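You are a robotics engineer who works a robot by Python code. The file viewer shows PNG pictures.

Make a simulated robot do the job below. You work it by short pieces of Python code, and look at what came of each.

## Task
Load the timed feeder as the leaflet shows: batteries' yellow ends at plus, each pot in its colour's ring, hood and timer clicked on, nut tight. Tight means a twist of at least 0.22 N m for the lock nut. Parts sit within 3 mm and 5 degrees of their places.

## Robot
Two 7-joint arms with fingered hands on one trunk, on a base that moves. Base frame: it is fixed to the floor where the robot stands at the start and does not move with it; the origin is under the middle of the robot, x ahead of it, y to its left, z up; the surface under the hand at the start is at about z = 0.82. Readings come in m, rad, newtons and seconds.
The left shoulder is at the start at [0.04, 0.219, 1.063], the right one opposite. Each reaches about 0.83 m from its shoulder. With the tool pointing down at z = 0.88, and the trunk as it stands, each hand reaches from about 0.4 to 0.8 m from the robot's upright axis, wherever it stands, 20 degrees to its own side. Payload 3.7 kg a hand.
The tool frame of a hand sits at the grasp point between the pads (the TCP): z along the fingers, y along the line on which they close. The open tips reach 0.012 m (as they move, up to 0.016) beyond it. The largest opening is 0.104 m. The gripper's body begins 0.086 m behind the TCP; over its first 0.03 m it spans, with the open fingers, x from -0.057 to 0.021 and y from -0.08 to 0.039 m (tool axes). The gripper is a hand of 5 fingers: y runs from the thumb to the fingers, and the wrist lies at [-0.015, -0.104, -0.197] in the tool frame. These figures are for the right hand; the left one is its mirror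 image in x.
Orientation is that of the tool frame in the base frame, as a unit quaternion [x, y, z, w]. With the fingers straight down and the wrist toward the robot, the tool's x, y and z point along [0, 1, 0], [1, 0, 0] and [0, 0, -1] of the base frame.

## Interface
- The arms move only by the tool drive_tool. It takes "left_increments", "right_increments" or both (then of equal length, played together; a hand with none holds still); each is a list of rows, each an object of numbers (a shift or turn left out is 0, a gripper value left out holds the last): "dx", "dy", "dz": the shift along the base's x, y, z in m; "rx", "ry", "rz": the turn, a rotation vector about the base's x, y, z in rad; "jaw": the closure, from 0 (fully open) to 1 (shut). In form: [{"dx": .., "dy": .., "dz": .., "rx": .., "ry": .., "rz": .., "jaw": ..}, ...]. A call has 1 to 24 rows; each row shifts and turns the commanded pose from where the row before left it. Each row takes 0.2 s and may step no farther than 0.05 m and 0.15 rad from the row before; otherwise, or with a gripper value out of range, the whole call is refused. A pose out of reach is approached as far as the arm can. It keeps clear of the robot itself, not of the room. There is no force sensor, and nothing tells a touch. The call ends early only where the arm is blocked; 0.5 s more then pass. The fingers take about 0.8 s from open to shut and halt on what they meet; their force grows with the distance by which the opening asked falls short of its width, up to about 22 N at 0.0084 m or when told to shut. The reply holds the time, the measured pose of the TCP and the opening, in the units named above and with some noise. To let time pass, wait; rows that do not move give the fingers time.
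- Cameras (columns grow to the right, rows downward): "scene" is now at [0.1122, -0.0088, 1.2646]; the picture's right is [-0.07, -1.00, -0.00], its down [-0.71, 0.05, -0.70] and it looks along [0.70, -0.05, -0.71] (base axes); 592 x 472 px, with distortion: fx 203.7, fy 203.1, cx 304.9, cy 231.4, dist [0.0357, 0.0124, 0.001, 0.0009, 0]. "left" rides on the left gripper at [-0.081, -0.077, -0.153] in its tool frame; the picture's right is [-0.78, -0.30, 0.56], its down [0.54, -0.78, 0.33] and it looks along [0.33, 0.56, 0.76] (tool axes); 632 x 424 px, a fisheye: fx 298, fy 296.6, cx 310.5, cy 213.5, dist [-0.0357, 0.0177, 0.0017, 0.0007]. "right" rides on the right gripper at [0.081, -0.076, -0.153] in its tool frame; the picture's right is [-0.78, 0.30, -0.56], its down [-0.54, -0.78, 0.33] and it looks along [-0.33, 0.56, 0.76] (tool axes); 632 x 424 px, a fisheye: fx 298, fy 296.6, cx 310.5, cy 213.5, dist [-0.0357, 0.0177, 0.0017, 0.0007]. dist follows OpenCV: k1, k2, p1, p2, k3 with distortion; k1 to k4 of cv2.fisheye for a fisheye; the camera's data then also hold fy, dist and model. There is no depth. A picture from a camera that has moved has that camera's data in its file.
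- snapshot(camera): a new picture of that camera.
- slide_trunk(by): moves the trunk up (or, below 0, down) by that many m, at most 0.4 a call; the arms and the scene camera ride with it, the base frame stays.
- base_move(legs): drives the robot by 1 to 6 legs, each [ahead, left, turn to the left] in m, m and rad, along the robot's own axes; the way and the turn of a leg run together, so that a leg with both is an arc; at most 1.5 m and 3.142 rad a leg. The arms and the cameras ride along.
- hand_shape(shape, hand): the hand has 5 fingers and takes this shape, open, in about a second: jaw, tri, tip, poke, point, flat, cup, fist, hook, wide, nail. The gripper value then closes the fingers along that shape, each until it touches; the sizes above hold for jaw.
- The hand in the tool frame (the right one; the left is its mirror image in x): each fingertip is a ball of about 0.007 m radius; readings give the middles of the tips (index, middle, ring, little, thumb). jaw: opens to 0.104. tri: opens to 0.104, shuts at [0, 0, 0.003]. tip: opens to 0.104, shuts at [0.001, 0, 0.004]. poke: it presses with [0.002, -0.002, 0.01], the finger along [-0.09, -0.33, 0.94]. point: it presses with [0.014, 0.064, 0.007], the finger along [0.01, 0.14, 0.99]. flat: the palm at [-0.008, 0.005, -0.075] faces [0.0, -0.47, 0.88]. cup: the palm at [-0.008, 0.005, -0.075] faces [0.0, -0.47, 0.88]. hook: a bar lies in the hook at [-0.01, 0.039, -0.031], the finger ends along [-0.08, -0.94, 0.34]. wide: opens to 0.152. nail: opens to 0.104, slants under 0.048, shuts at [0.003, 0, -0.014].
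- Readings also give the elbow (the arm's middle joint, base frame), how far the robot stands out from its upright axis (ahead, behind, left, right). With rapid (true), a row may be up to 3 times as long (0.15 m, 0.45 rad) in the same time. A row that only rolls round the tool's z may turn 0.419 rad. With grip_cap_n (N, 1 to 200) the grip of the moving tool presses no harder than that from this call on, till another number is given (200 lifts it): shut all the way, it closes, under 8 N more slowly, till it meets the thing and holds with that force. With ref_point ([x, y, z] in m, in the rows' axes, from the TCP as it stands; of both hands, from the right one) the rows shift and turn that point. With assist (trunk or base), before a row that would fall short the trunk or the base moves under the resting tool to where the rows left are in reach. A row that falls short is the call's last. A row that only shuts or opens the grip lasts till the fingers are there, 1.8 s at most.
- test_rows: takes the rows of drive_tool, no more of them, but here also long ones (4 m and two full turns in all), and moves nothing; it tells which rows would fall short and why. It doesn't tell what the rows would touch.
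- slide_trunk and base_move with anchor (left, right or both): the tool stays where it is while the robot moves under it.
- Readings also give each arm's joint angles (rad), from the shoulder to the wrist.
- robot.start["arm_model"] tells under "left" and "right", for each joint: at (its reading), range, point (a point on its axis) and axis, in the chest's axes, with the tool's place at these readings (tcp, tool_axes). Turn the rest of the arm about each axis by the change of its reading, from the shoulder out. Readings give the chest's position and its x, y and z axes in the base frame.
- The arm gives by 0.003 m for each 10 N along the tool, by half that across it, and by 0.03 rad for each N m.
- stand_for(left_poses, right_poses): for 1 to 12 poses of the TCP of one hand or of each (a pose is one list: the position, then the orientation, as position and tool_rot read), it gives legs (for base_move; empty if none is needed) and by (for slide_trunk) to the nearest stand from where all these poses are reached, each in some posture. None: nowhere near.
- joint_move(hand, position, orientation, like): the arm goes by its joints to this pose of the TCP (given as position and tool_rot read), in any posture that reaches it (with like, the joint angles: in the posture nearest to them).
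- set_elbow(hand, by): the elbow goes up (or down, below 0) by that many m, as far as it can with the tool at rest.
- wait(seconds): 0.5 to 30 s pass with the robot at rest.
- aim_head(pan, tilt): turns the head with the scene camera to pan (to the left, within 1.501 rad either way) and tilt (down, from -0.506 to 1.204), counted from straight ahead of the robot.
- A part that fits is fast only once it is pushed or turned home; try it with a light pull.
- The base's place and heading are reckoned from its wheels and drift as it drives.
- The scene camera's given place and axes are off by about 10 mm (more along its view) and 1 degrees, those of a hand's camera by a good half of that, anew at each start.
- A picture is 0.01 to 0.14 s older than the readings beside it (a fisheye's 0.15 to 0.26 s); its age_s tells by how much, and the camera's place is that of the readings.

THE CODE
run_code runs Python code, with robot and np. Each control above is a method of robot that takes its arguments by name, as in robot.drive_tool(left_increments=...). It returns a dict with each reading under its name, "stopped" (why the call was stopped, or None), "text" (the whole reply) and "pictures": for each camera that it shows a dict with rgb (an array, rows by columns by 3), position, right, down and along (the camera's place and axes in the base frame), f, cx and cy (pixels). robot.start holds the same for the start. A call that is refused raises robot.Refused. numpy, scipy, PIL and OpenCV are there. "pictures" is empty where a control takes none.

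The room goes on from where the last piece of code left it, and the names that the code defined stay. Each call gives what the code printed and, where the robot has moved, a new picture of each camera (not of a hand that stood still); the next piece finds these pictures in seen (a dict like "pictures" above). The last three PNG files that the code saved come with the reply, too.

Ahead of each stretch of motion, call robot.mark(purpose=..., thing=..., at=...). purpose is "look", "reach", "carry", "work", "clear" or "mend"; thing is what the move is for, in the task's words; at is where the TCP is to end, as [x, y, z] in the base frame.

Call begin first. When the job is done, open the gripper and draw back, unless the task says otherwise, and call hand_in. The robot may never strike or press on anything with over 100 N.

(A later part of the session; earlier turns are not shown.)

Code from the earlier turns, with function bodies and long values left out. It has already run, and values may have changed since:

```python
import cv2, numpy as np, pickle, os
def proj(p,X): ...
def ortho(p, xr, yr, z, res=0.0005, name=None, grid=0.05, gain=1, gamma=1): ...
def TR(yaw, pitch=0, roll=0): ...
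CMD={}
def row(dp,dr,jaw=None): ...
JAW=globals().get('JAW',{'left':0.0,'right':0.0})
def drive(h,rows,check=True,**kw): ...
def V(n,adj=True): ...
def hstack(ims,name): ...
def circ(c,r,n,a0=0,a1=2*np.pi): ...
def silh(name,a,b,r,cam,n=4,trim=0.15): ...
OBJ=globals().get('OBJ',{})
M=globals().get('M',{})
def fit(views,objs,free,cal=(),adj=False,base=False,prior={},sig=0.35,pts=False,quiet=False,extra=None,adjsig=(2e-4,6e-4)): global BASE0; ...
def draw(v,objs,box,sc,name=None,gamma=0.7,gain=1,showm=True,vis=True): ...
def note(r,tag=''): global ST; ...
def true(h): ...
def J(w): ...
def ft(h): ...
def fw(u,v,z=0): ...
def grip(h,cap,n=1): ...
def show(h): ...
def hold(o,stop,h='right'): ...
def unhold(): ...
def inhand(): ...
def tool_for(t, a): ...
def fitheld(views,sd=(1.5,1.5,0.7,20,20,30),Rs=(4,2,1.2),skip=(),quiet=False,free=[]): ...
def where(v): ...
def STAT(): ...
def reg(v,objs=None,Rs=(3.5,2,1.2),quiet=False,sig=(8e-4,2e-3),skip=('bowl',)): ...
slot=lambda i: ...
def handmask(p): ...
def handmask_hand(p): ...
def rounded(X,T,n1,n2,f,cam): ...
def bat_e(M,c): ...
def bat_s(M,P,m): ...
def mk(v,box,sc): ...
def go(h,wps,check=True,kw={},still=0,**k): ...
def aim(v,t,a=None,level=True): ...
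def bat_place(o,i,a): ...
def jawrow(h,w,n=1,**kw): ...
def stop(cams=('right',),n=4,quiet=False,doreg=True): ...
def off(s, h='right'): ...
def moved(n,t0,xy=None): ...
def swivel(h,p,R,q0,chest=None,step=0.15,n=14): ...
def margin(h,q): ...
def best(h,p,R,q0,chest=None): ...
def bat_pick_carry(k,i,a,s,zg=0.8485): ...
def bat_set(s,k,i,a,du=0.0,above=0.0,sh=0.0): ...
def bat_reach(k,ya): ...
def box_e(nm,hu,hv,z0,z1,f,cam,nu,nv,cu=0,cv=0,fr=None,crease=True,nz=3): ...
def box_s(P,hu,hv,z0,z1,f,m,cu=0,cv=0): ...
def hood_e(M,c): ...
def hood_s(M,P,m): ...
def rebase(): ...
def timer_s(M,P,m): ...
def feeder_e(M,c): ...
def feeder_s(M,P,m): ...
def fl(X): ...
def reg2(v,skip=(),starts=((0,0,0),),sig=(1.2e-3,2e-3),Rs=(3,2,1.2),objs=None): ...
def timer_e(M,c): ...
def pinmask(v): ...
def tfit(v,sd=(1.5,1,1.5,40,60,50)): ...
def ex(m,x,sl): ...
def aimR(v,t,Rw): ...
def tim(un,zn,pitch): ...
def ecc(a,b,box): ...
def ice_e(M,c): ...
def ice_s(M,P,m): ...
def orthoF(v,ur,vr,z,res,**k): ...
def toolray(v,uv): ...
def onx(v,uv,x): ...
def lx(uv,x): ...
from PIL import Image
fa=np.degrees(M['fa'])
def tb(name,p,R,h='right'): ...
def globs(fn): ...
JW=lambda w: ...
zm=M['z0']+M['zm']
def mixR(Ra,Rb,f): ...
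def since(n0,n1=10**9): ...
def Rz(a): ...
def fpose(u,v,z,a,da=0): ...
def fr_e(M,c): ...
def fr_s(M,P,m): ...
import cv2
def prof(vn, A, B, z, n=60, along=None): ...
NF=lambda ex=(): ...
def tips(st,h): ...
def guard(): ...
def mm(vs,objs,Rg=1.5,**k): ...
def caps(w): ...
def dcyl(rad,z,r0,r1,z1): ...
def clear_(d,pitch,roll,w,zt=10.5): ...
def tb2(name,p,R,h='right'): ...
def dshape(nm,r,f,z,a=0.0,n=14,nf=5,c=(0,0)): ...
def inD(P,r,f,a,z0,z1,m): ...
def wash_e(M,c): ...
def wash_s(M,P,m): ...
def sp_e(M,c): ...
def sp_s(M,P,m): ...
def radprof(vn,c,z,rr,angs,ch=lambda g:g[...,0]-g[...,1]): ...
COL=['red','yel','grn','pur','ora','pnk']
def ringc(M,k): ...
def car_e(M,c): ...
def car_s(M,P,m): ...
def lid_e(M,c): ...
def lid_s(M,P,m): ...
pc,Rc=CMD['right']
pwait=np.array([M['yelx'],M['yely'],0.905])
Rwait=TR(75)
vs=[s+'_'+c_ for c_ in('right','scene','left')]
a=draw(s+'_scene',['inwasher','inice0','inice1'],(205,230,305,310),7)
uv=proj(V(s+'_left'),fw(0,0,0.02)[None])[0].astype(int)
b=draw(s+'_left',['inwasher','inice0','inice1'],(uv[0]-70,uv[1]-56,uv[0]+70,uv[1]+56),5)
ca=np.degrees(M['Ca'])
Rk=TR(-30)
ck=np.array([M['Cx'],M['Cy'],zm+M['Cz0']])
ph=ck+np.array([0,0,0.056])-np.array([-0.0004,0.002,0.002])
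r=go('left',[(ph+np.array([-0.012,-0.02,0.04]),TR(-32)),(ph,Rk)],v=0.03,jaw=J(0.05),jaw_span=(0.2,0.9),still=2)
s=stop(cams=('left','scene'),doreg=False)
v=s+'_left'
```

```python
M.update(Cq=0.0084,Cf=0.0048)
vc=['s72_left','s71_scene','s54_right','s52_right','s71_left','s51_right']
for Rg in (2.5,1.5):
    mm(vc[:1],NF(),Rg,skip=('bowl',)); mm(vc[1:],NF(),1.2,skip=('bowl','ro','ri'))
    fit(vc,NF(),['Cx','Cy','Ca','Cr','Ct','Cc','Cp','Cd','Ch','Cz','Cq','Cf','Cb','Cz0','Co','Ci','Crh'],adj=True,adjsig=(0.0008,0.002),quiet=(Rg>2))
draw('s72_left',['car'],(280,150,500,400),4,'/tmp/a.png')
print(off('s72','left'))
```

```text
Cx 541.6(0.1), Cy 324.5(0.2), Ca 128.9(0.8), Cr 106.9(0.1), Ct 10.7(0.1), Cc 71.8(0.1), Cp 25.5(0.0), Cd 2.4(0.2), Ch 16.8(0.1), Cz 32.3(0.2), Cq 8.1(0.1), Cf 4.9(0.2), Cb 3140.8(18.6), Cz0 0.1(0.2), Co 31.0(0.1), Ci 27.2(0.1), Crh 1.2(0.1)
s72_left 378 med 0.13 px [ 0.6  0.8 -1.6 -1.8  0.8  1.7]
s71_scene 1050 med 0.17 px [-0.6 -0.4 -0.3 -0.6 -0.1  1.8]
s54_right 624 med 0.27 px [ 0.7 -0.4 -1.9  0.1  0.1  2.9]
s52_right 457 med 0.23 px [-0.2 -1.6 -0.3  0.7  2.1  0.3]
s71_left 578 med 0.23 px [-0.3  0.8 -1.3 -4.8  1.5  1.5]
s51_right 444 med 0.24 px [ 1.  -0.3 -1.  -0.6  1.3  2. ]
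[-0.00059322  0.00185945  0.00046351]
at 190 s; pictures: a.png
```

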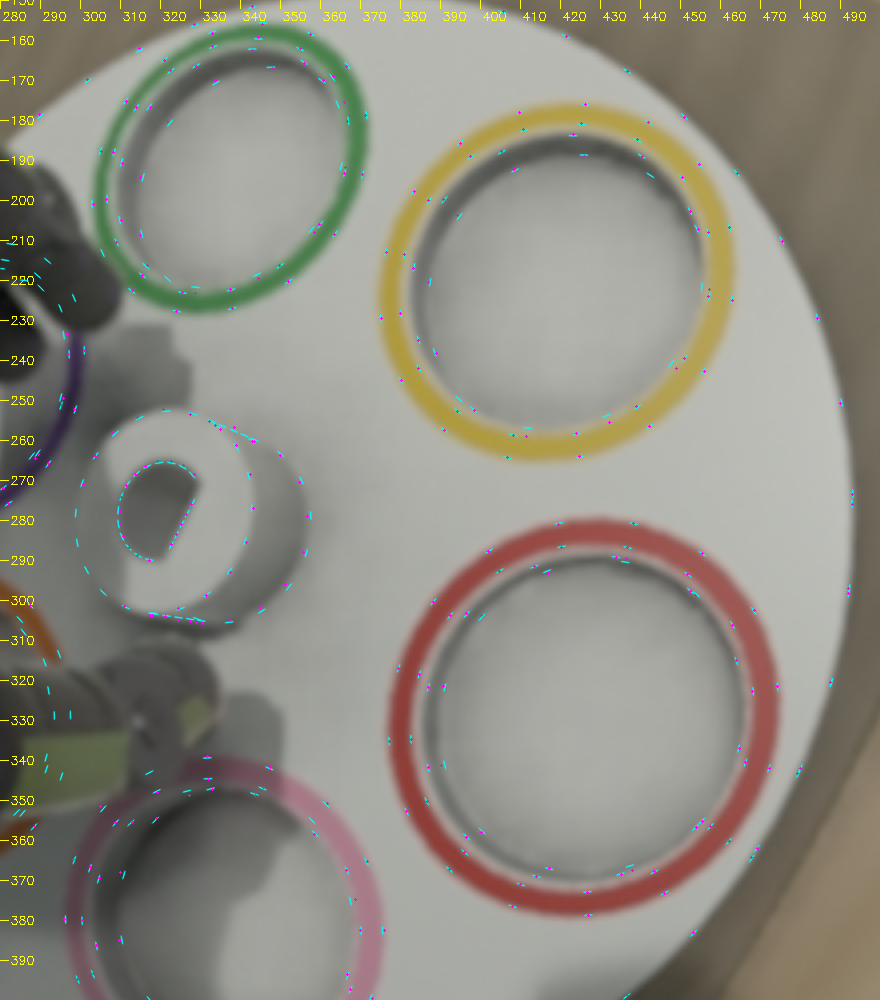

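```python
ck=np.array([M['Cx'],M['Cy'],zm+M['Cz0']])
pk=ck+np.array([0,0,0.026])-Rk.apply([-0.0002,-0.0005,0])-off('s72','left')
r=go('left',[(pk,Rk)],v=0.012,jaw=J(0.046),jaw_span=(0,1))
r=grip('left',18)
sA=stop(cams=('left',),doreg=False); reg(sA+'_left',objs=NF(),skip=('bowl',)); print(off(sA,'left'))
robot.mark(purpose='carry',thing='carousel',at=list(fw(0,0,0.05)))
pc,Rc=CMD['left']
r=go('left',[(pc+np.array([0,0,0.025]),Rc)],v=0.008,still=2)
ft('left')
hold('car',sA,'left')
sB=stop(cams=('left','scene'),doreg=False); reg(sB+'_left',objs=NF()); reg(sB+'_scene',objs=NF())
fitheld([sB+'_left'],sd=(1.5,1.5,2,40,40,40)); where(sB+'_left')
draw(sB+'_left',['held'],(220,110,560,424),3,'/tmp/a.png');
```

```text
left t 190.8 pos [0.5409 0.324  0.8574] yaw -30.0 err mm [-1.9  1.4  2.8] rot mrad [-1. -3.  0.] open 0.0462 q [ 1.37  1.62 -1.59  1.68  1.94 -0.79 -0.66]
left t 192.1 pos [0.5409 0.3239 0.8573] yaw -30.0 err mm [-1.9  1.3  2.7] rot mrad [-1. -3.  0.] open 0.0274 q [ 1.37  1.62 -1.59  1.68  1.94 -0.79 -0.66]
tips [[-9.1, 18.4, 4.1], [8.5, 20.4, 3.5], [24.5, -6.8, -57.6], [35.4, -7.3, -62.8], [-0.2, -21.8, 2.1]]

s73_left 301 med 0.15 px [ 0.7 -0.9 -0.9 -2.2  0.5  4.1]
[-1.55816473e-03  3.96078320e-06  1.20881113e-03]
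left t 193.7 pos [0.5409 0.3242 0.8819] yaw -30.0 err mm [-1.9  1.6  2.3] rot mrad [-1. -3.  0.] open 0.0243 q [ 1.4   1.64 -1.54  1.7   1.93 -0.86 -0.62]
tips [[-9.1, 18.4, 4.1], [8.5, 20.4, 3.5], [24.6, -4.9, -64.7], [36.3, -6.2, -70.2], [-0.2, -21.8, 2.1]]
in hand [ 1.9 -0.7 26.7]

s74_left 54 med 0.19 px [-0.3 -0.2 -0.6 -0.3  2.2 -0.7]

s74_scene 1015 med 0.15 px [-0.8 -0.3 -0.1 -0.5  0.   1.5]
hx -0.4(0.1), hy 0.9(0.1), hz -0.0(0.1), hrx -3.3(1.9), hry -23.6(2.1), hrz 0.0(1.1)
s74_left 264 med 0.14 px 
held in feeder frame mm [-77.4 349.   27.4] yaw,pitch,roll deg [12.74  0.72 -1.08]
at 194 s; pictures: scene, left, a.png
```

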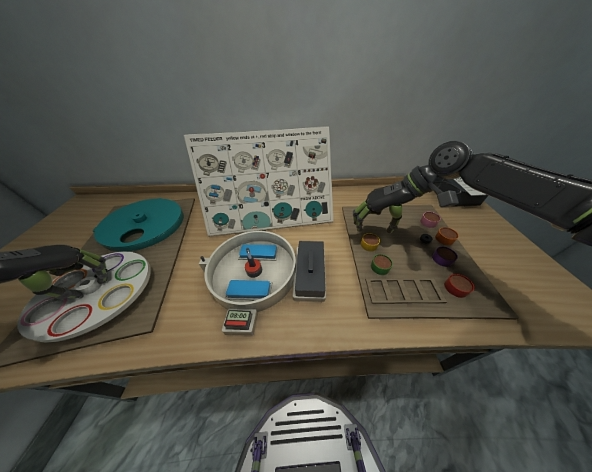

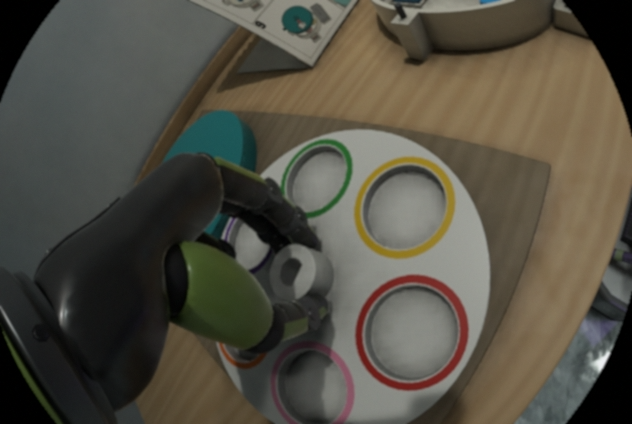

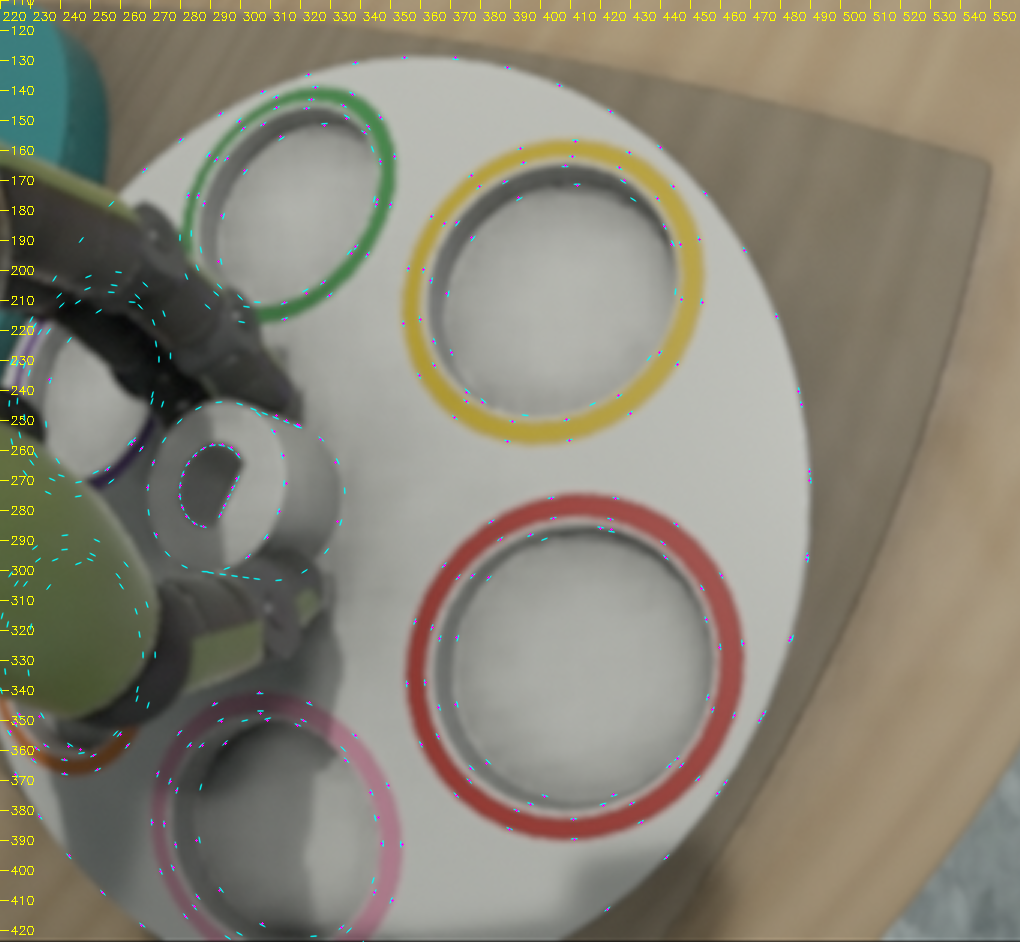

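```python
rebase()
pt,Rt=tool_for(fw(-0.0013,0,0.105),M['fa']); pt=pt-np.array([-0.001,0.001,0.0012])
pc,Rc=CMD['left']; print(pt)
wps=[(pc+np.array([0.005,-0.03,0.055]),mixR(Rc,Rt,0.15)),(np.array([0.572,0.13,0.968]),mixR(Rc,Rt,0.7)),(pt+np.array([0,0.004,0.008]),Rt),(pt,Rt)]
r=go('left',wps,v=0.032,w=0.1,vend=0.25,still=2)
def stop3(cams=('left','right','scene'),ex=()):
    s=stop(cams=cams,doreg=False)
    for c_ in cams: reg(s+'_'+c_,objs=NF(ex))
    return s
s=stop3()
fitheld([s+'_left'],sd=(1,1,1,30,30,30)); where(s+'_left')
mm([s+'_right',s+'_scene'],['held'],2)
a=draw(s+'_scene',['held','feeder','spindle'],(195,205,335,340),6); b=draw(s+'_right',['held','feeder','spindle'],(150,0,370,110),5)
Image.fromarray(a).save('/tmp/a.png');Image.fromarray(b).save('/tmp/b.png')
```

```text
[ 0.58285215 -0.03182629  0.95747156]
left t 197.9 pos [ 0.5815 -0.0292  0.9595] yaw -42.8 err mm [-1.4  2.6  2. ] rot mrad [-5. -1. -2.] open 0.0244 q [ 1.55  0.92 -1.43  2.08  1.33 -1.1   0.46]

s75_left 313 med 0.19 px [-1.1 -2.5 -0.5 -1.4 -0.2  1. ]

s75_right 433 med 0.24 px [-0.  -0.4 -0.4 -0.5  0.3  1.3]

s75_scene 653 med 0.15 px [-0.5 -0.8 -0.2  0.2  0.3  1.6]
hx -0.1(0.1), hy 0.1(0.1), hz 0.1(0.1), hrx 0.3(1.9), hry -9.1(2.0), hrz -0.8(1.1)
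s75_left 262 med 0.15 px 
held in feeder frame mm [ -1.8  -1.7 105.1] yaw,pitch,roll deg [ 0.03  0.29 -0.79]
at 198 s; pictures: scene, left, a.png, b.png
```

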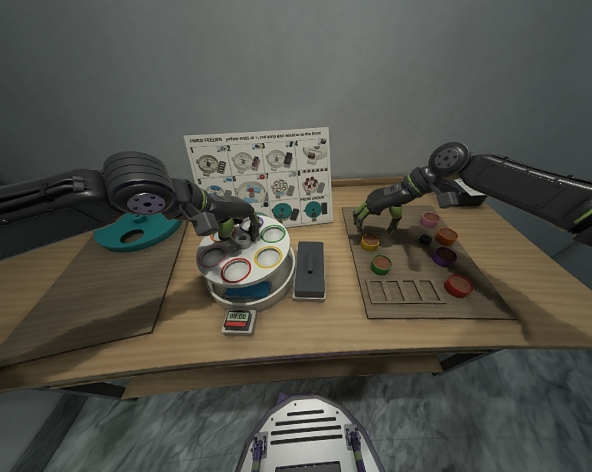

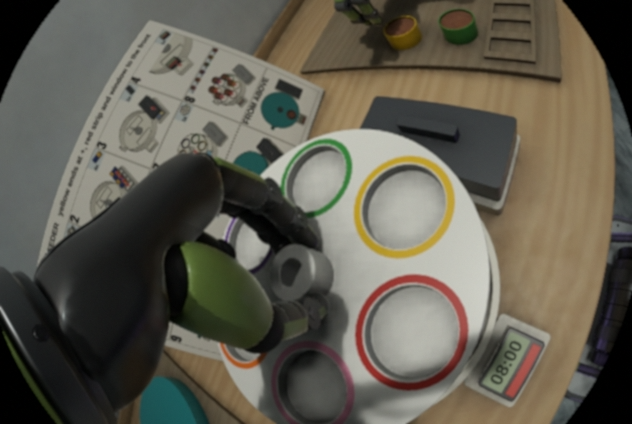

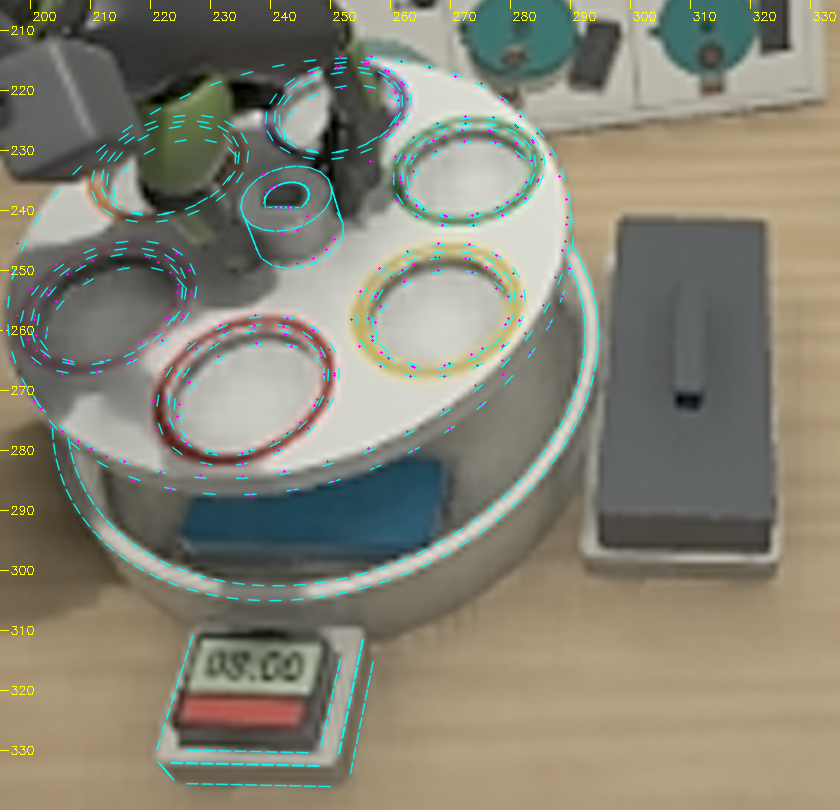

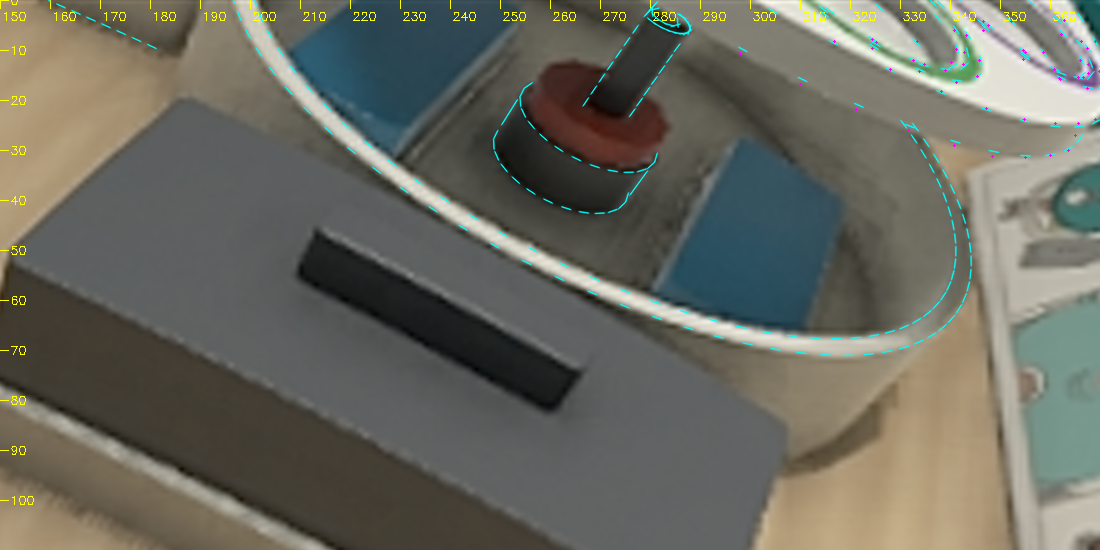

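```python
v=s+'_left'
fitheld([s+'_scene',s+'_right'],sd=(2,2,0.5,5,5,10)); where(v)
fitheld([s+'_left'],sd=(1,1,1,30,30,30)); where(v)
pa,Ra=aim(v,fw(-0.0003,0,0.0615),M['fa'],level=True)
pc,Rc=CMD['left']; print((pa-pc)*1000,(Ra*Rc.inv()).as_rotvec())
pm=pa+np.array([-0.001,0,0.038])
r=go('left',[(pm,Ra),(pa,Ra)],v=0.008,still=2)
s=stop3(); v=s+'_left'
fitheld([s+'_scene',s+'_right'],sd=(2,2,0.5,5,5,10)); where(v)
fitheld([v],sd=(1,1,1,30,30,30)); where(v)
draw(v,['held','spindle'],(250,225,350,325),9,'/tmp/a.png');
```

```text
hx 1.3(0.2), hy -0.7(0.1), hz 0.5(0.2), hrx 4.3(2.3), hry -5.3(2.1), hrz -0.9(2.4)
s75_scene 287 med 0.17 px 
s75_right 63 med 0.35 px 
held in feeder frame mm [ -1.6  -0.2 104.7] yaw,pitch,roll deg [ 0.05  0.34 -0.48]
hx -0.1(0.1), hy 0.1(0.1), hz 0.1(0.1), hrx 0.3(1.9), hry -9.1(2.0), hrz -0.8(1.1)
s75_left 262 med 0.15 px 
held in feeder frame mm [ -1.8  -1.7 105.1] yaw,pitch,roll deg [ 0.03  0.29 -0.79]
[  1.47840174   1.23963688 -43.60766711] [ 0.01321168 -0.00630101 -0.00058854]
left t 199.8 pos [ 0.5829 -0.0301  0.9167] yaw -42.8 err mm [-1.4  0.5  2.8] rot mrad [-3.  1. -1.] open 0.0244 q [ 1.49  0.92 -1.5   2.08  1.22 -1.03  0.48]

s76_left 295 med 0.23 px [-0.7  0.7 -0.5 -4.  -1.6  3.2]

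s76_right 303 med 0.19 px [-0.1 -0.2 -0.4 -0.8 -0.1  1. ]

s76_scene 596 med 0.17 px [-0.8 -0.7 -0.1  0.  -0.3  1.7]
hx -0.1(0.2), hy 0.0(0.1), hz 0.6(0.2), hrx 0.3(2.2), hry -8.4(1.5), hrz 0.1(2.0)
s76_scene 268 med 0.14 px 
s76_right 157 med 0.24 px 
held in feeder frame mm [-0.7  1.6 61.5] yaw,pitch,roll deg [ 0.09 -0.07 -0.01]
hx -0.1(0.1), hy 0.0(0.1), hz 0.1(0.1), hrx 0.5(1.9), hry -11.8(2.0), hrz -1.0(1.1)
s76_left 259 med 0.16 px 
held in feeder frame mm [-0.7  1.6 61.9] yaw,pitch,roll deg [ 0.16  0.06 -0.16]
at 200 s; pictures: scene, left, a.png
```

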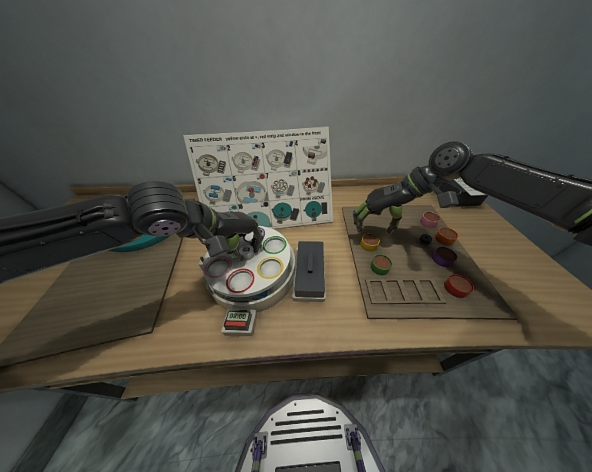

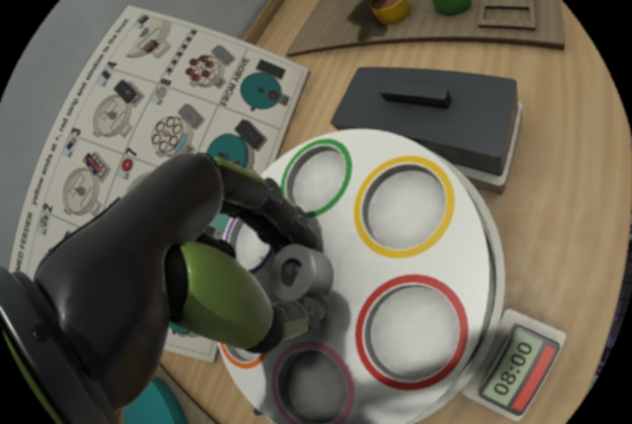

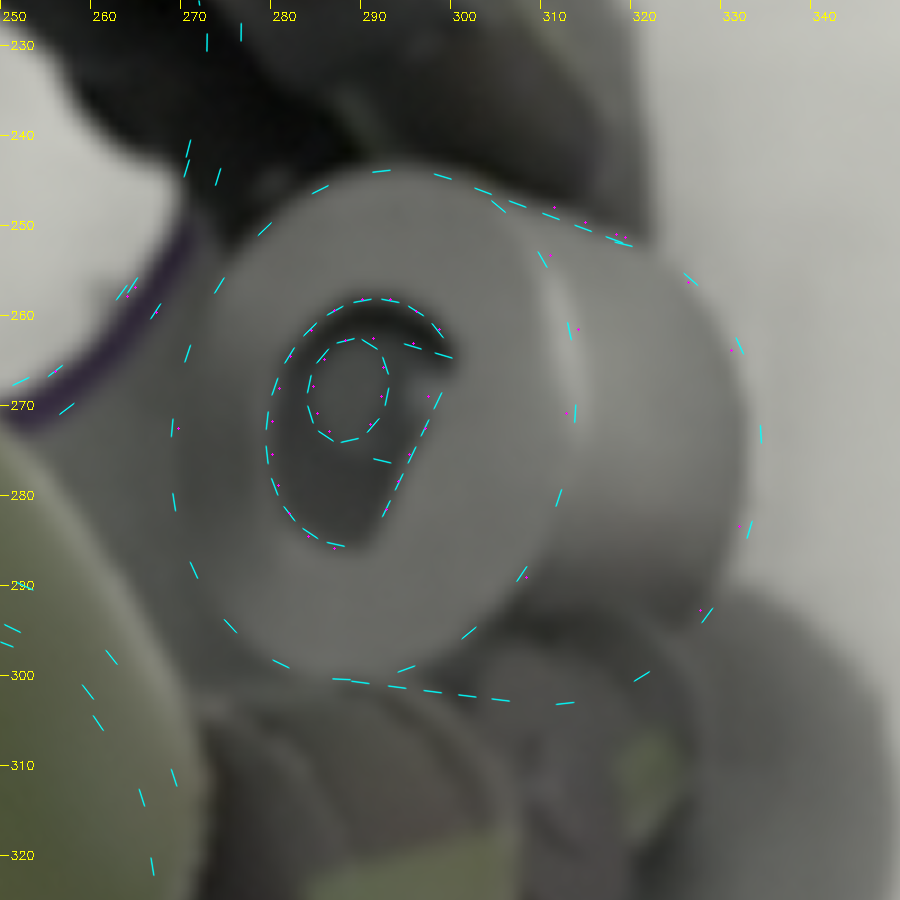

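```python
pa,Ra=aim(v,fw(-0.0001,0,0.0592),M['fa'],level=True)
pc,Rc=CMD['left']; print((pa-pc)*1000)
r=go('left',[(pa+np.array([0,0,0.001]),Ra),(pa,Ra)],v=0.002,still=2)
s=stop3(); v=s+'_left'
fitheld([s+'_scene',s+'_right'],sd=(2,2,0.5,5,5,10),quiet=True); where(v)
fitheld([v],sd=(1,1,1,30,30,30)); where(v);
```

```text
[ 0.40297812 -1.68767836 -2.74948442]
left t 200.9 pos [ 0.5831 -0.0307  0.9137] yaw -42.8 err mm [-1.6  1.6  2.6] rot mrad [-6.  3.  2.] open 0.0244 q [ 1.48  0.92 -1.5   2.08  1.2  -1.03  0.49]

s77_left 292 med 0.24 px [-0.6 -0.2 -1.  -3.3 -0.8  3.4]

s77_right 297 med 0.21 px [-0.2 -0.2 -0.4 -0.9 -0.1  1.1]

s77_scene 597 med 0.16 px [-0.8 -0.8 -0.1  0.2 -0.1  1.8]
held in feeder frame mm [-0.5  0.5 58.5] yaw,pitch,roll deg [0.19 0.08 0.1 ]
hx -0.0(0.1), hy 0.1(0.1), hz 0.2(0.1), hrx 0.4(1.9), hry -11.0(2.0), hrz -1.0(1.1)
s77_left 259 med 0.15 px 
held in feeder frame mm [-0.3  0.3 58.7] yaw,pitch,roll deg [ 0.15  0.08 -0.1 ]
at 201 s; pictures: scene
```

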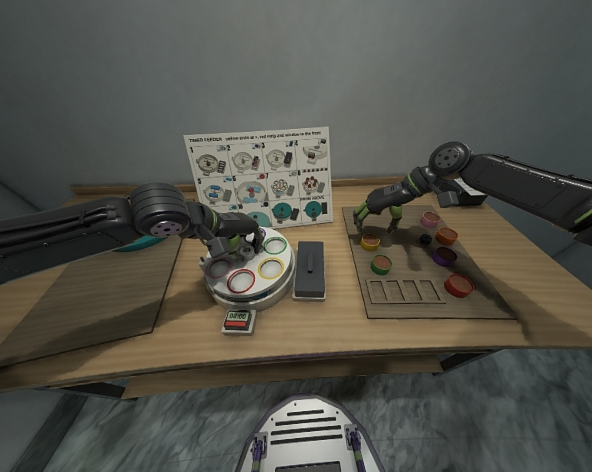

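```python
pc,Rc=CMD['left']
r=go('left',[(pc+np.array([0.0003,-0.0004,-0.006]),Rc)],v=0.002,still=2)
s=stop3(); v=s+'_left'
fitheld([v],sd=(1,1,2,30,30,30)); where(v);
```

```text
left t 202.4 pos [ 0.583  -0.0312  0.9063] yaw -42.8 err mm [-2.   1.5  1.2] rot mrad [-6.  3.  2.] open 0.024 q [ 1.47  0.92 -1.5   2.08  1.19 -1.02  0.49]

s78_left 295 med 0.28 px [ 0.1  0.2 -0.1 -1.4  0.1  3. ]

s78_right 288 med 0.20 px [-0.2 -0.1 -0.4 -1.1 -0.4  1. ]

s78_scene 597 med 0.17 px [-1.  -1.   0.1  0.6 -0.4  1.9]
hx -0.3(0.1), hy 0.2(0.1), hz 0.1(0.1), hrx 4.9(1.9), hry -13.1(2.1), hrz -13.9(1.1)
s78_left 255 med 0.15 px 
held in feeder frame mm [ 0.  -0.5 52.7] yaw,pitch,roll deg [0.86 0.39 0.05]
at 202 s; pictures: scene, left
```

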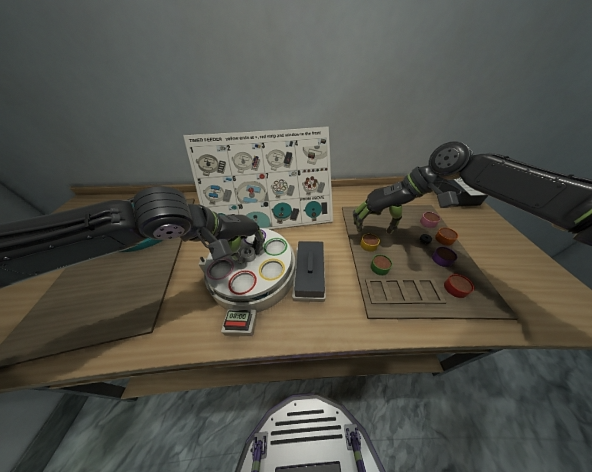

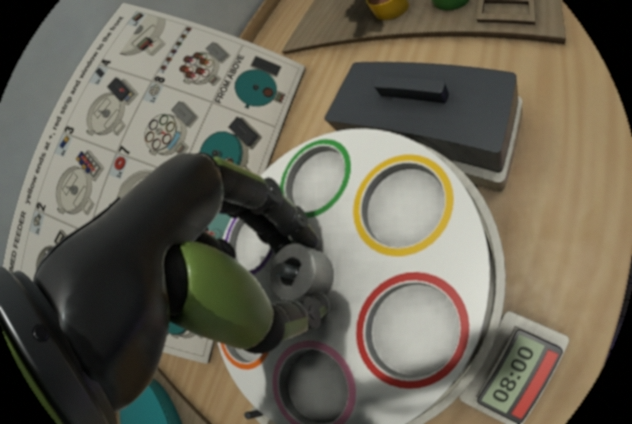

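```python
pc,Rc=CMD['left']
r=go('left',[(pc+np.array([0,0.0003,-0.028]),Rc)],v=0.006,still=2)
s=stop3(); v=s+'_left'
fitheld([v],sd=(1,1,2,30,30,30)); where(v)
draw(v,['held','spindle','feeder'],(200,100,560,424),3,'/tmp/a.png');
```

```text
left t 204.3 pos [ 0.5831 -0.0315  0.8813] yaw -42.8 err mm [-1.9  0.9  4.2] rot mrad [-7.  0.  2.] open 0.0242 q [ 1.41  0.91 -1.52  2.07  1.12 -0.97  0.5 ]

s79_left 328 med 0.26 px [-1.1  0.6 -0.5 -2.6 -2.1  4.2]

s79_right 310 med 0.18 px [-0.6 -0.2 -0.  -1.1 -0.8  0.2]

s79_scene 629 med 0.17 px [-0.3 -0.8  0.3  0.3  0.9  1.9]
hx -0.1(0.1), hy 0.3(0.1), hz -0.4(0.1), hrx 0.8(2.0), hry -7.1(2.1), hrz -16.9(1.1)
s79_left 252 med 0.18 px 
held in feeder frame mm [-0.4 -0.2 27.5] yaw,pitch,roll deg [ 1.14 -0.28  0.02]
at 204 s; pictures: scene, left, a.png
```

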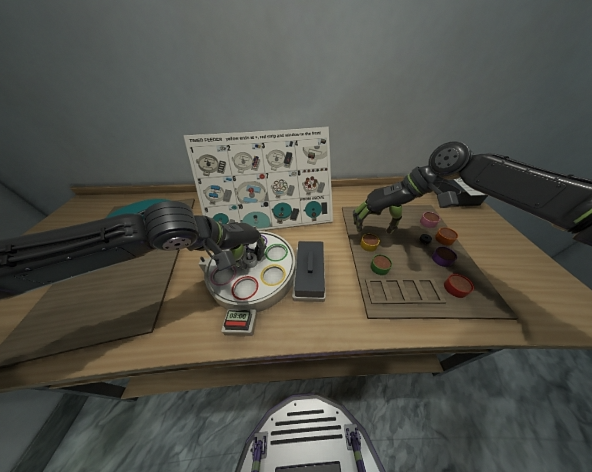

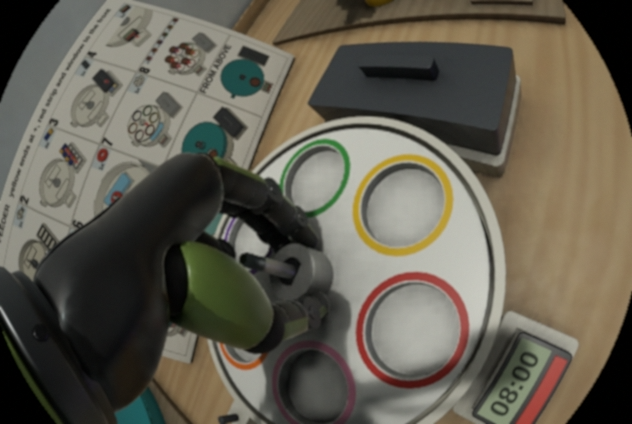

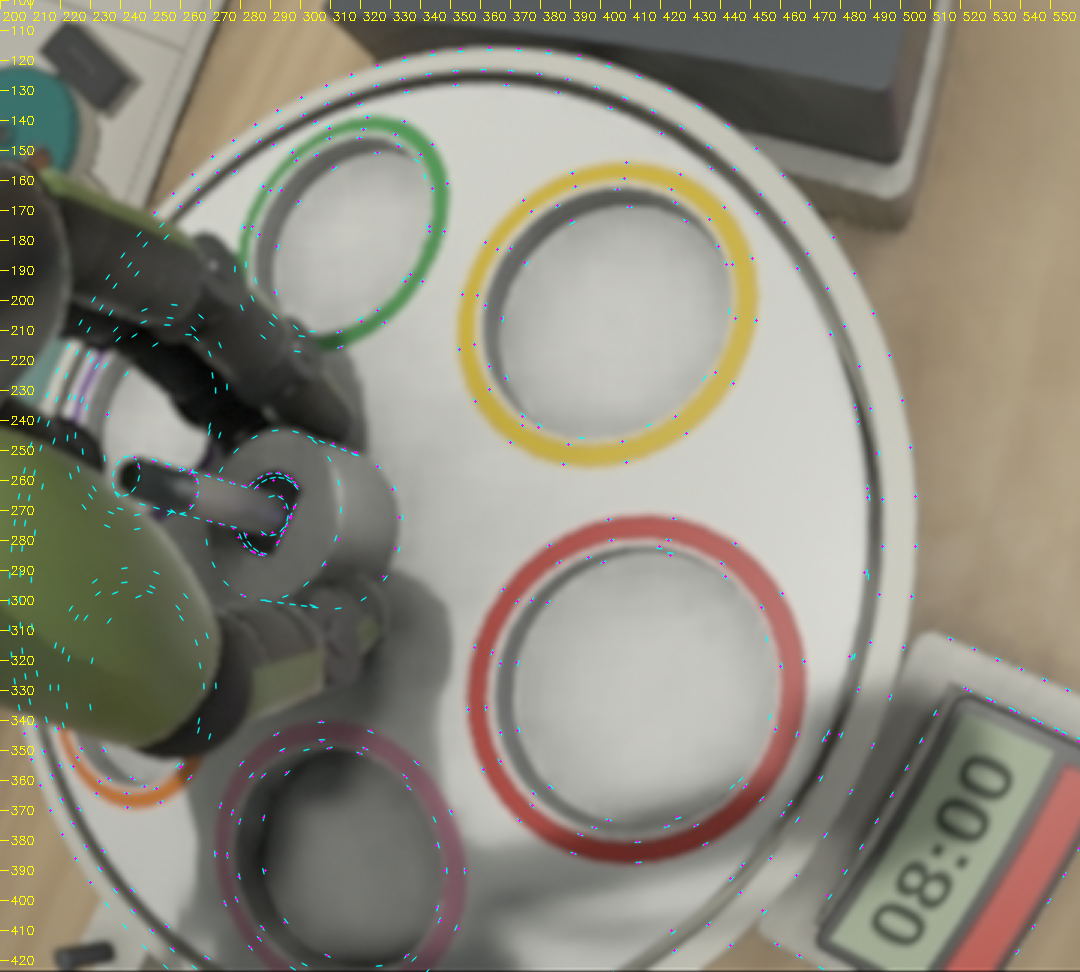

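```python
robot.mark(purpose='work',thing='carousel',at=list(CMD['left'][0]-np.array([0,0,0.003])))
r=drive('left',[row([0,0,-0.0015],[0,0,0]),row([0,0,-0.0015],[0,0,0]),row([0,0,0],[0,0,0]),row([0,0,0],[0,0,0])])
s=stop3(); v=s+'_left'
fitheld([v],sd=(1,1,2,30,30,30)); where(v)
fitheld([s+'_scene',s+'_right'],sd=(1,1,3,5,5,10)); where(v);
```

```text
left t 205.2 pos [ 0.5832 -0.0316  0.8809] yaw -42.8 err mm [-1.8  0.8  6.8] rot mrad [-8. -2.  2.] open 0.0248 q [ 1.41  0.92 -1.52  2.07  1.12 -0.97  0.5 ]

s80_left 321 med 0.25 px [-0.8  0.7 -0.6 -2.7 -1.6  3.7]

s80_right 309 med 0.19 px [-0.3 -0.2 -0.2 -0.9 -0.5  0.7]

s80_scene 625 med 0.16 px [-0.3 -0.8  0.3  0.2  0.9  2.1]
hx -0.1(0.1), hy 0.1(0.1), hz -0.9(0.1), hrx 2.5(2.0), hry -7.8(2.1), hrz -17.5(1.1)
s80_left 254 med 0.17 px 
held in feeder frame mm [-0.3 -0.2 27.5] yaw,pitch,roll deg [ 1.12 -0.28  0.02]
hx 0.2(0.2), hy -0.0(0.1), hz -0.4(0.1), hrx 6.3(2.1), hry -6.6(1.4), hrz -14.7(1.9)
s80_scene 248 med 0.17 px 
s80_right 227 med 0.20 px 
held in feeder frame mm [-0.2  0.1 27.1] yaw,pitch,roll deg [ 0.97 -0.14  0.21]
at 205 s; pictures: scene
```

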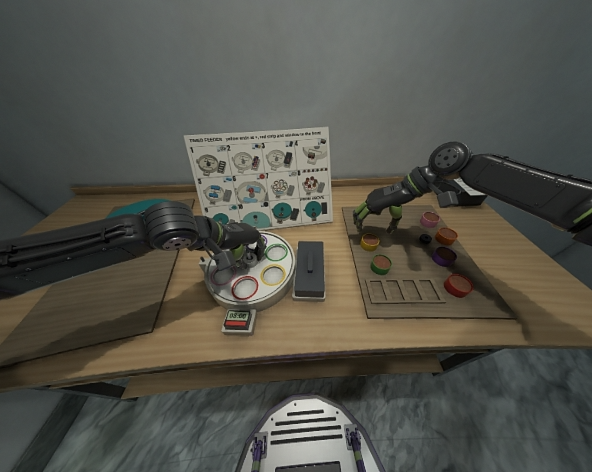

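```python
pc,Rc=CMD['left']
Rl=TR(10); pl=np.array([M['Lx'],M['Ly'],zm+M['Lz0']+M['Lz']+0.035])-np.array([-0.001,0.0015,0.001])
robot.mark(purpose='clear',thing='carousel',at=list(pl))
r=drive('left',[row([0,0,0.0045],[0,0,0]),row([0,0,0],[0,0,0],J(0.048))],grip_cap_n=200)
unhold()
pc,Rc=CMD['left']
r=go('left',[(pc+np.array([0,0,0.068]),Rc),(np.array([0.64,0.13,0.96]),TR(-22)),(pl+np.array([-0.035,-0.04,0.025]),TR(5)),(pl,Rl)],v=0.04,still=1)
M.update(iCu=0.,iCv=0.,iCz=0.0273,iCa=0.017)
OBJ['incar']=dict(pose=fpose('iCu','iCv','iCz','iCa'),edges=car_e,solid=car_s,views=since(81))
s=stop3(ex=('incar',)); print(s)
vs=[s+'_right',s+'_scene']
mm(vs,['incar'],1.5,skip=('ro','ri')); fit(vs,['incar'],['iCu','iCv','iCz','iCa'])
draw(s+'_scene',['incar','lid'],(80,185,330,340),4,'/tmp/a.png'); draw(s+'_left',['lid'],(100,80,560,424),2,'/tmp/b.png');
```

```text
left t 206.9 pos [ 0.5814 -0.0302  0.8801] yaw -42.8 err mm [-3.6  2.2  1.5] rot mrad [-8.  2.  2.] open 0.0485 q [ 1.41  0.92 -1.52  2.07  1.12 -0.97  0.5 ]
left t 210.8 pos [0.794  0.353  0.9039] yaw 10.0 err mm [-2.3  2.   1. ] rot mrad [ 0. -0. -0.] open 0.0488 q [ 1.47  0.81 -1.39  0.66  1.43 -0.93  0.02]

s81_left 84 med 0.18 px [-0.7  0.4 -1.  -0.5  0.2 -0.8]

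s81_right 314 med 0.18 px [-1.1 -1.  -0.4  0.1 -0.7  1.2]

s81_scene 845 med 0.16 px [-0.2 -0.2  0.1 -0.5  0.8  1.2]
s81
iCu -0.2(0.1), iCv -0.0(0.1), iCz 27.3(0.1), iCa 18.8(1.6)
s81_right 127 med 0.24 px 
s81_scene 217 med 0.17 px
at 211 s; pictures: scene, left, a.png, b.png
```

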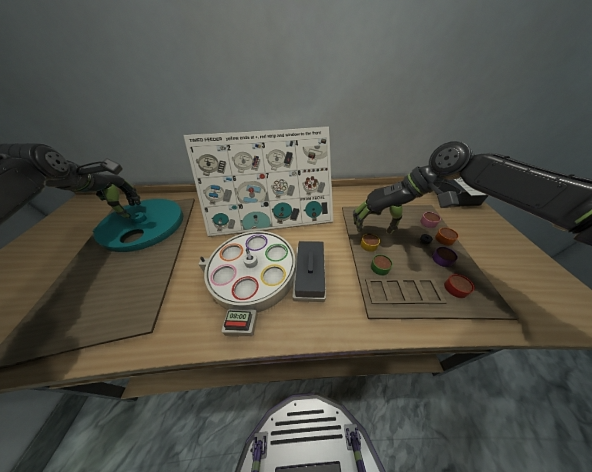

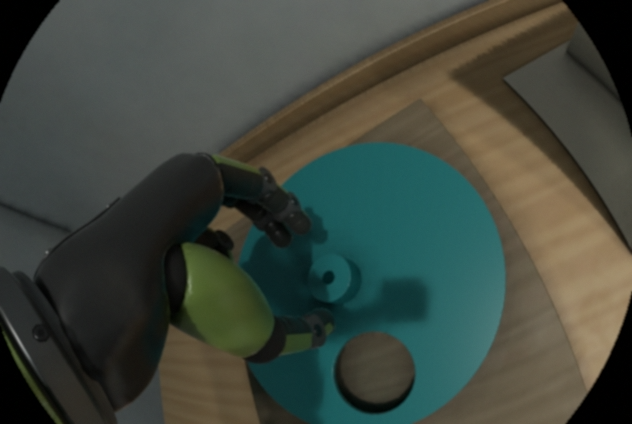

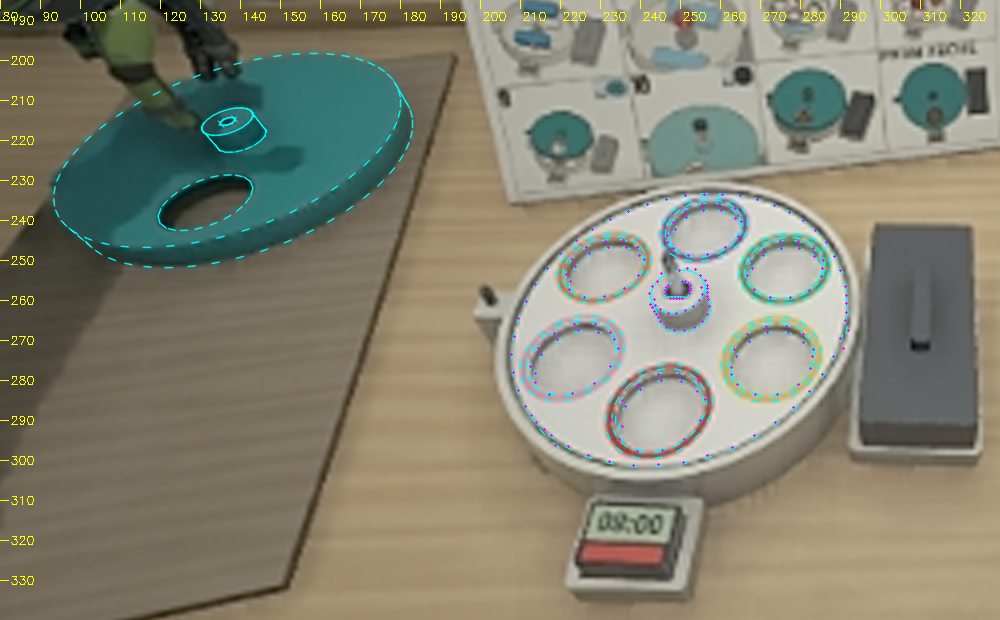

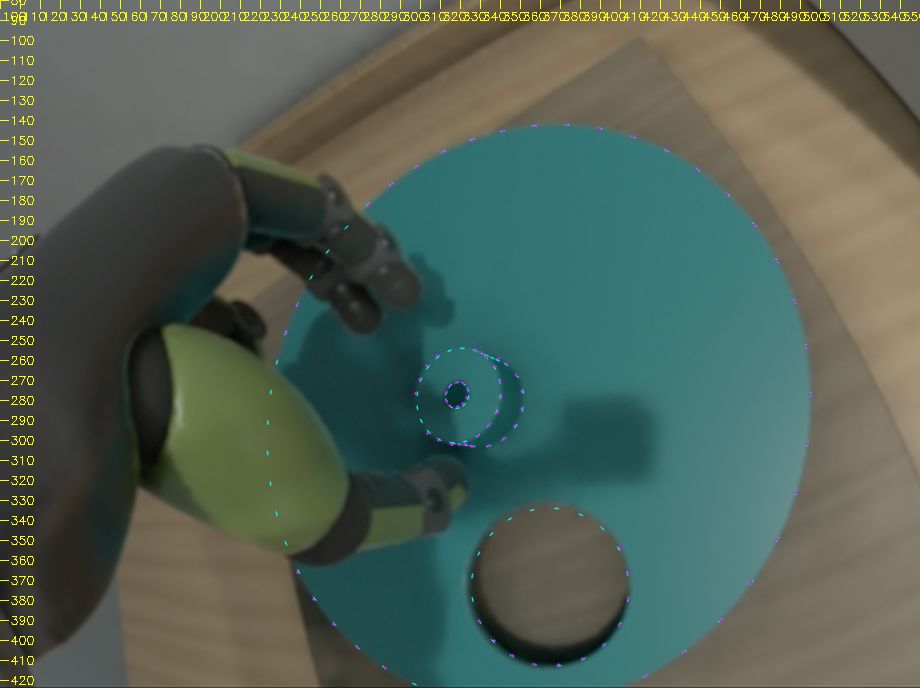

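```python
M.update(pi_=0.0228,pfz=0.0225)
def pot_e(M,c):
    E={'to':circ((0,0,M['ph']),M['pr'],28),'ti':circ((0,0,M['ph']),M['pi_'],28),'bo':circ((0,0,0),M['pr'],28)}
    E.update(silh('s',np.array([0,0,0.]),np.array([0,0,M['ph']]),M['pr'],c,4))
    return E
for n_ in COL: OBJ[n_]['edges']=pot_e
vs=['s81_right','s71_right','s55_right','s57_right','s47_right','s48_right','s28_right','s81_scene']
for Rg in (1.5,1.0):
    mm(vs,COL,Rg); fit(vs,COL,['pr','ph','pi_']+[n_+c_ for n_ in COL for c_ in 'xy'],quiet=Rg>1.2)
draw('s81_right',['yel','grn'],(120,220,320,330),6,'/tmp/a.png')
def pocket(k):
    R_=Rz(M['iCa']); x,y=ringc(M,k); q=R_@np.array([x,y,0]); return np.array([M['iCu']+q[0],M['iCv']+q[1],M['iCz']+M['Cd']])
for k,n_ in enumerate(COL):
    print(n_,(pocket(k)*1000).round(1))
    for y in (-15,15,45,75):
        r1=best('right',np.array([M[n_+'x'],M[n_+'y'],0.853]),TR(y),np.array(ST['right_joint angles'])); r2=best('right',fw(*pocket(k))+[0,0,0.024],TR(y),np.array(ST['right_joint angles'])); r3=best('right',np.array([M[n_+'x'],M[n_+'y'],0.94]),TR(y),np.array(ST['right_joint angles']))
        print('   ',y,r1 and r1[0],'| up',r3 and r3[0],'| put',r2 and r2[0])
```

```text
pr 24.4(0.0), ph 26.1(0.0), pi_ 23.1(0.0), redx 499.1(0.0), redy -544.1(0.0), yelx 652.8(0.0), yely -371.2(0.0), grnx 571.3(0.0), grny -378.6(0.0), purx 587.8(0.1), pury -559.0(0.1), orax 662.6(0.1), oray -606.5(0.1), pnkx 738.0(0.1), pnky -594.5(0.1)
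s81_right 147 med 0.39 px 
s71_right 148 med 0.29 px 
s55_right 201 med 0.37 px 
s57_right 230 med 0.36 px 
s47_right 422 med 0.35 px 
s48_right 296 med 0.34 px 
s28_right 169 med 0.31 px 
s81_scene 447 med 0.23 px 
red [-72.   -1.4  29.7]
    -15 margin 0.22 (j4) | up margin 0.18 (j4) | put margin 0.22 (j2)
    15 margin 0.37 (j4) | up margin 0.34 (j4) | put margin 0.41 (j2)
    45 margin 0.58 (j4) | up margin 0.55 (j4) | put margin 0.56 (j2)
    75 margin 0.80 (j6) | up margin 0.68 (j6) | put margin 0.63 (j2)
yel [-34.9 -62.9  29.7]
    -15 margin 0.61 (j4) | up margin 0.58 (j4) | put margin 0.41 (j2)
    15 margin 0.65 (j4) | up margin 0.62 (j4) | put margin 0.54 (j4)
    45 margin 0.83 (j4) | up margin 0.80 (j4) | put margin 0.54 (j4)
    75 margin 0.92 (j6) | up margin 0.81 (j6) | put margin 0.69 (j4)
grn [ 36.9 -61.5  29.7]
    -15 margin 0.29 (j4) | up margin 0.26 (j4) | put margin 0.45 (j6)
    15 margin 0.33 (j4) | up margin 0.30 (j4) | put margin 0.64 (j2)
    45 margin 0.50 (j4) | up margin 0.47 (j4) | put margin 0.76 (j2)
    75 margin 0.72 (j4) | up margin 0.69 (j4) | put margin 0.76 (j2)
pur [71.6  1.3 29.7]
    -15 margin 0.53 (j4) | up margin 0.50 (j4) | put margin 0.27 (j2)
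    15 margin 0.68 (j4) | up margin 0.65 (j4) | put margin 0.44 (j2)
    45 margin 0.92 (j4) | up margin 0.89 (j4) | put margin 0.54 (j2)
    75 margin 0.72 (j6) | up margin 0.62 (j5) | put margin 0.52 (j2)
ora [34.5 62.8 29.7]
    -15 margin 0.92 (j4) | up margin 0.89 (j4) | put margin 0.06 (j2)
    15 margin 1.10 (j4) | up margin 1.03 (j6) | put margin 0.25 (j2)
    45 margin 0.90 (j5) | up margin 0.80 (j5) | put margin 0.36 (j2)
    75 margin 0.53 (j6) | up margin 0.45 (j5) | put margin 0.37 (j2)
pnk [-37.2  61.5  29.7]
    -15 margin 1.10 (j6) | up margin 0.95 (j6) | put margin 0.07 (j2)
    15 margin 1.02 (j4) | up margin 1.03 (j6) | put margin 0.24 (j2)
    45 margin 0.52 (j4) | up margin 0.58 (j4) | put margin 0.38 (j2)
    75 None | up None | put margin 0.43 (j2)
at 211 s; pictures: a.png
```

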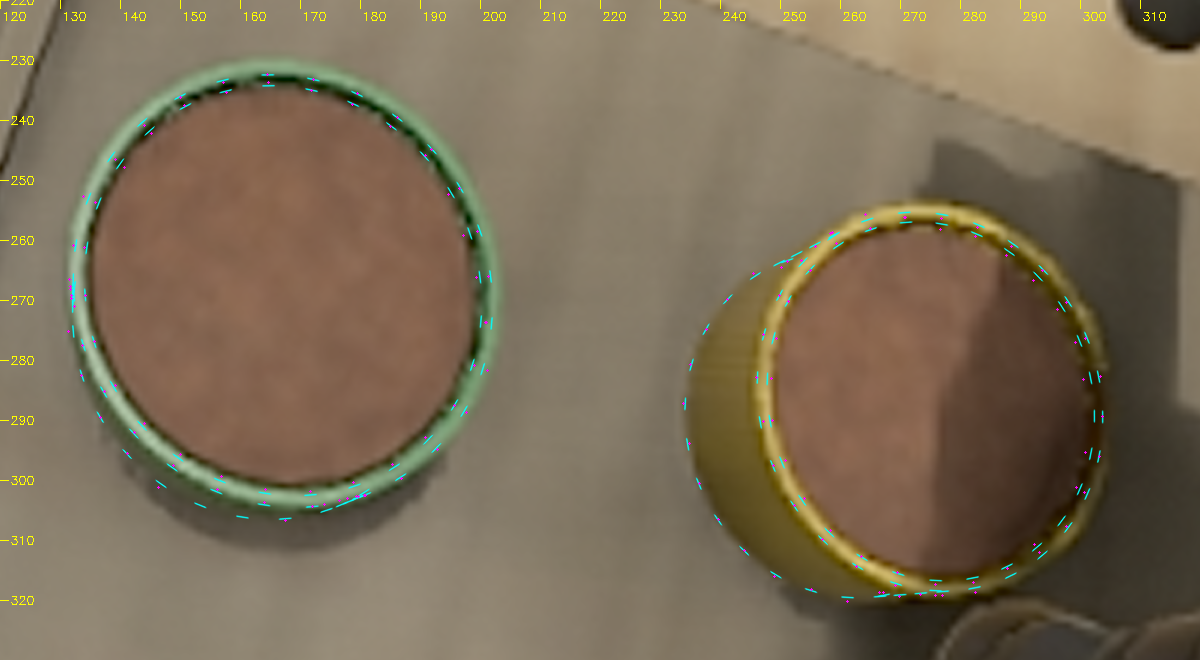

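```python
ims=[]
for vn,n_ in [('s28_right','yel'),('s55_right','yel'),('s81_right','grn'),('s81_right','yel'),('s47_right','red'),('s48_right','red')]:
    x,y=M[n_+'x'],M[n_+'y']; print(vn,((V(vn)['position']-[x,y,zm])*1000).round(0))
    ims.append(ortho(V(vn),(x-0.032,x+0.032),(y-0.032,y+0.032),zm+0.026,0.00014,grid=0,gamma=0.7)[:456,:456].copy())
    for r_ in (0.0244,): cv2.circle(ims[-1],(228*16+8,228*16+8),int(r_/0.00014*16),(0,255,255),1,cv2.LINE_AA,4)
Image.fromarray(np.vstack([np.hstack(ims[:3]),np.hstack(ims[3:])])).save('/tmp/a.png')
```

```text
s28_right [ 24.  33. 227.]
s55_right [ 27.  18. 155.]
s81_right [-15. -41. 224.]
s81_right [-97. -48. 224.]
s47_right [-90.  18. 223.]
s48_right [-88.  37. 148.]
at 211 s; pictures: a.png
```

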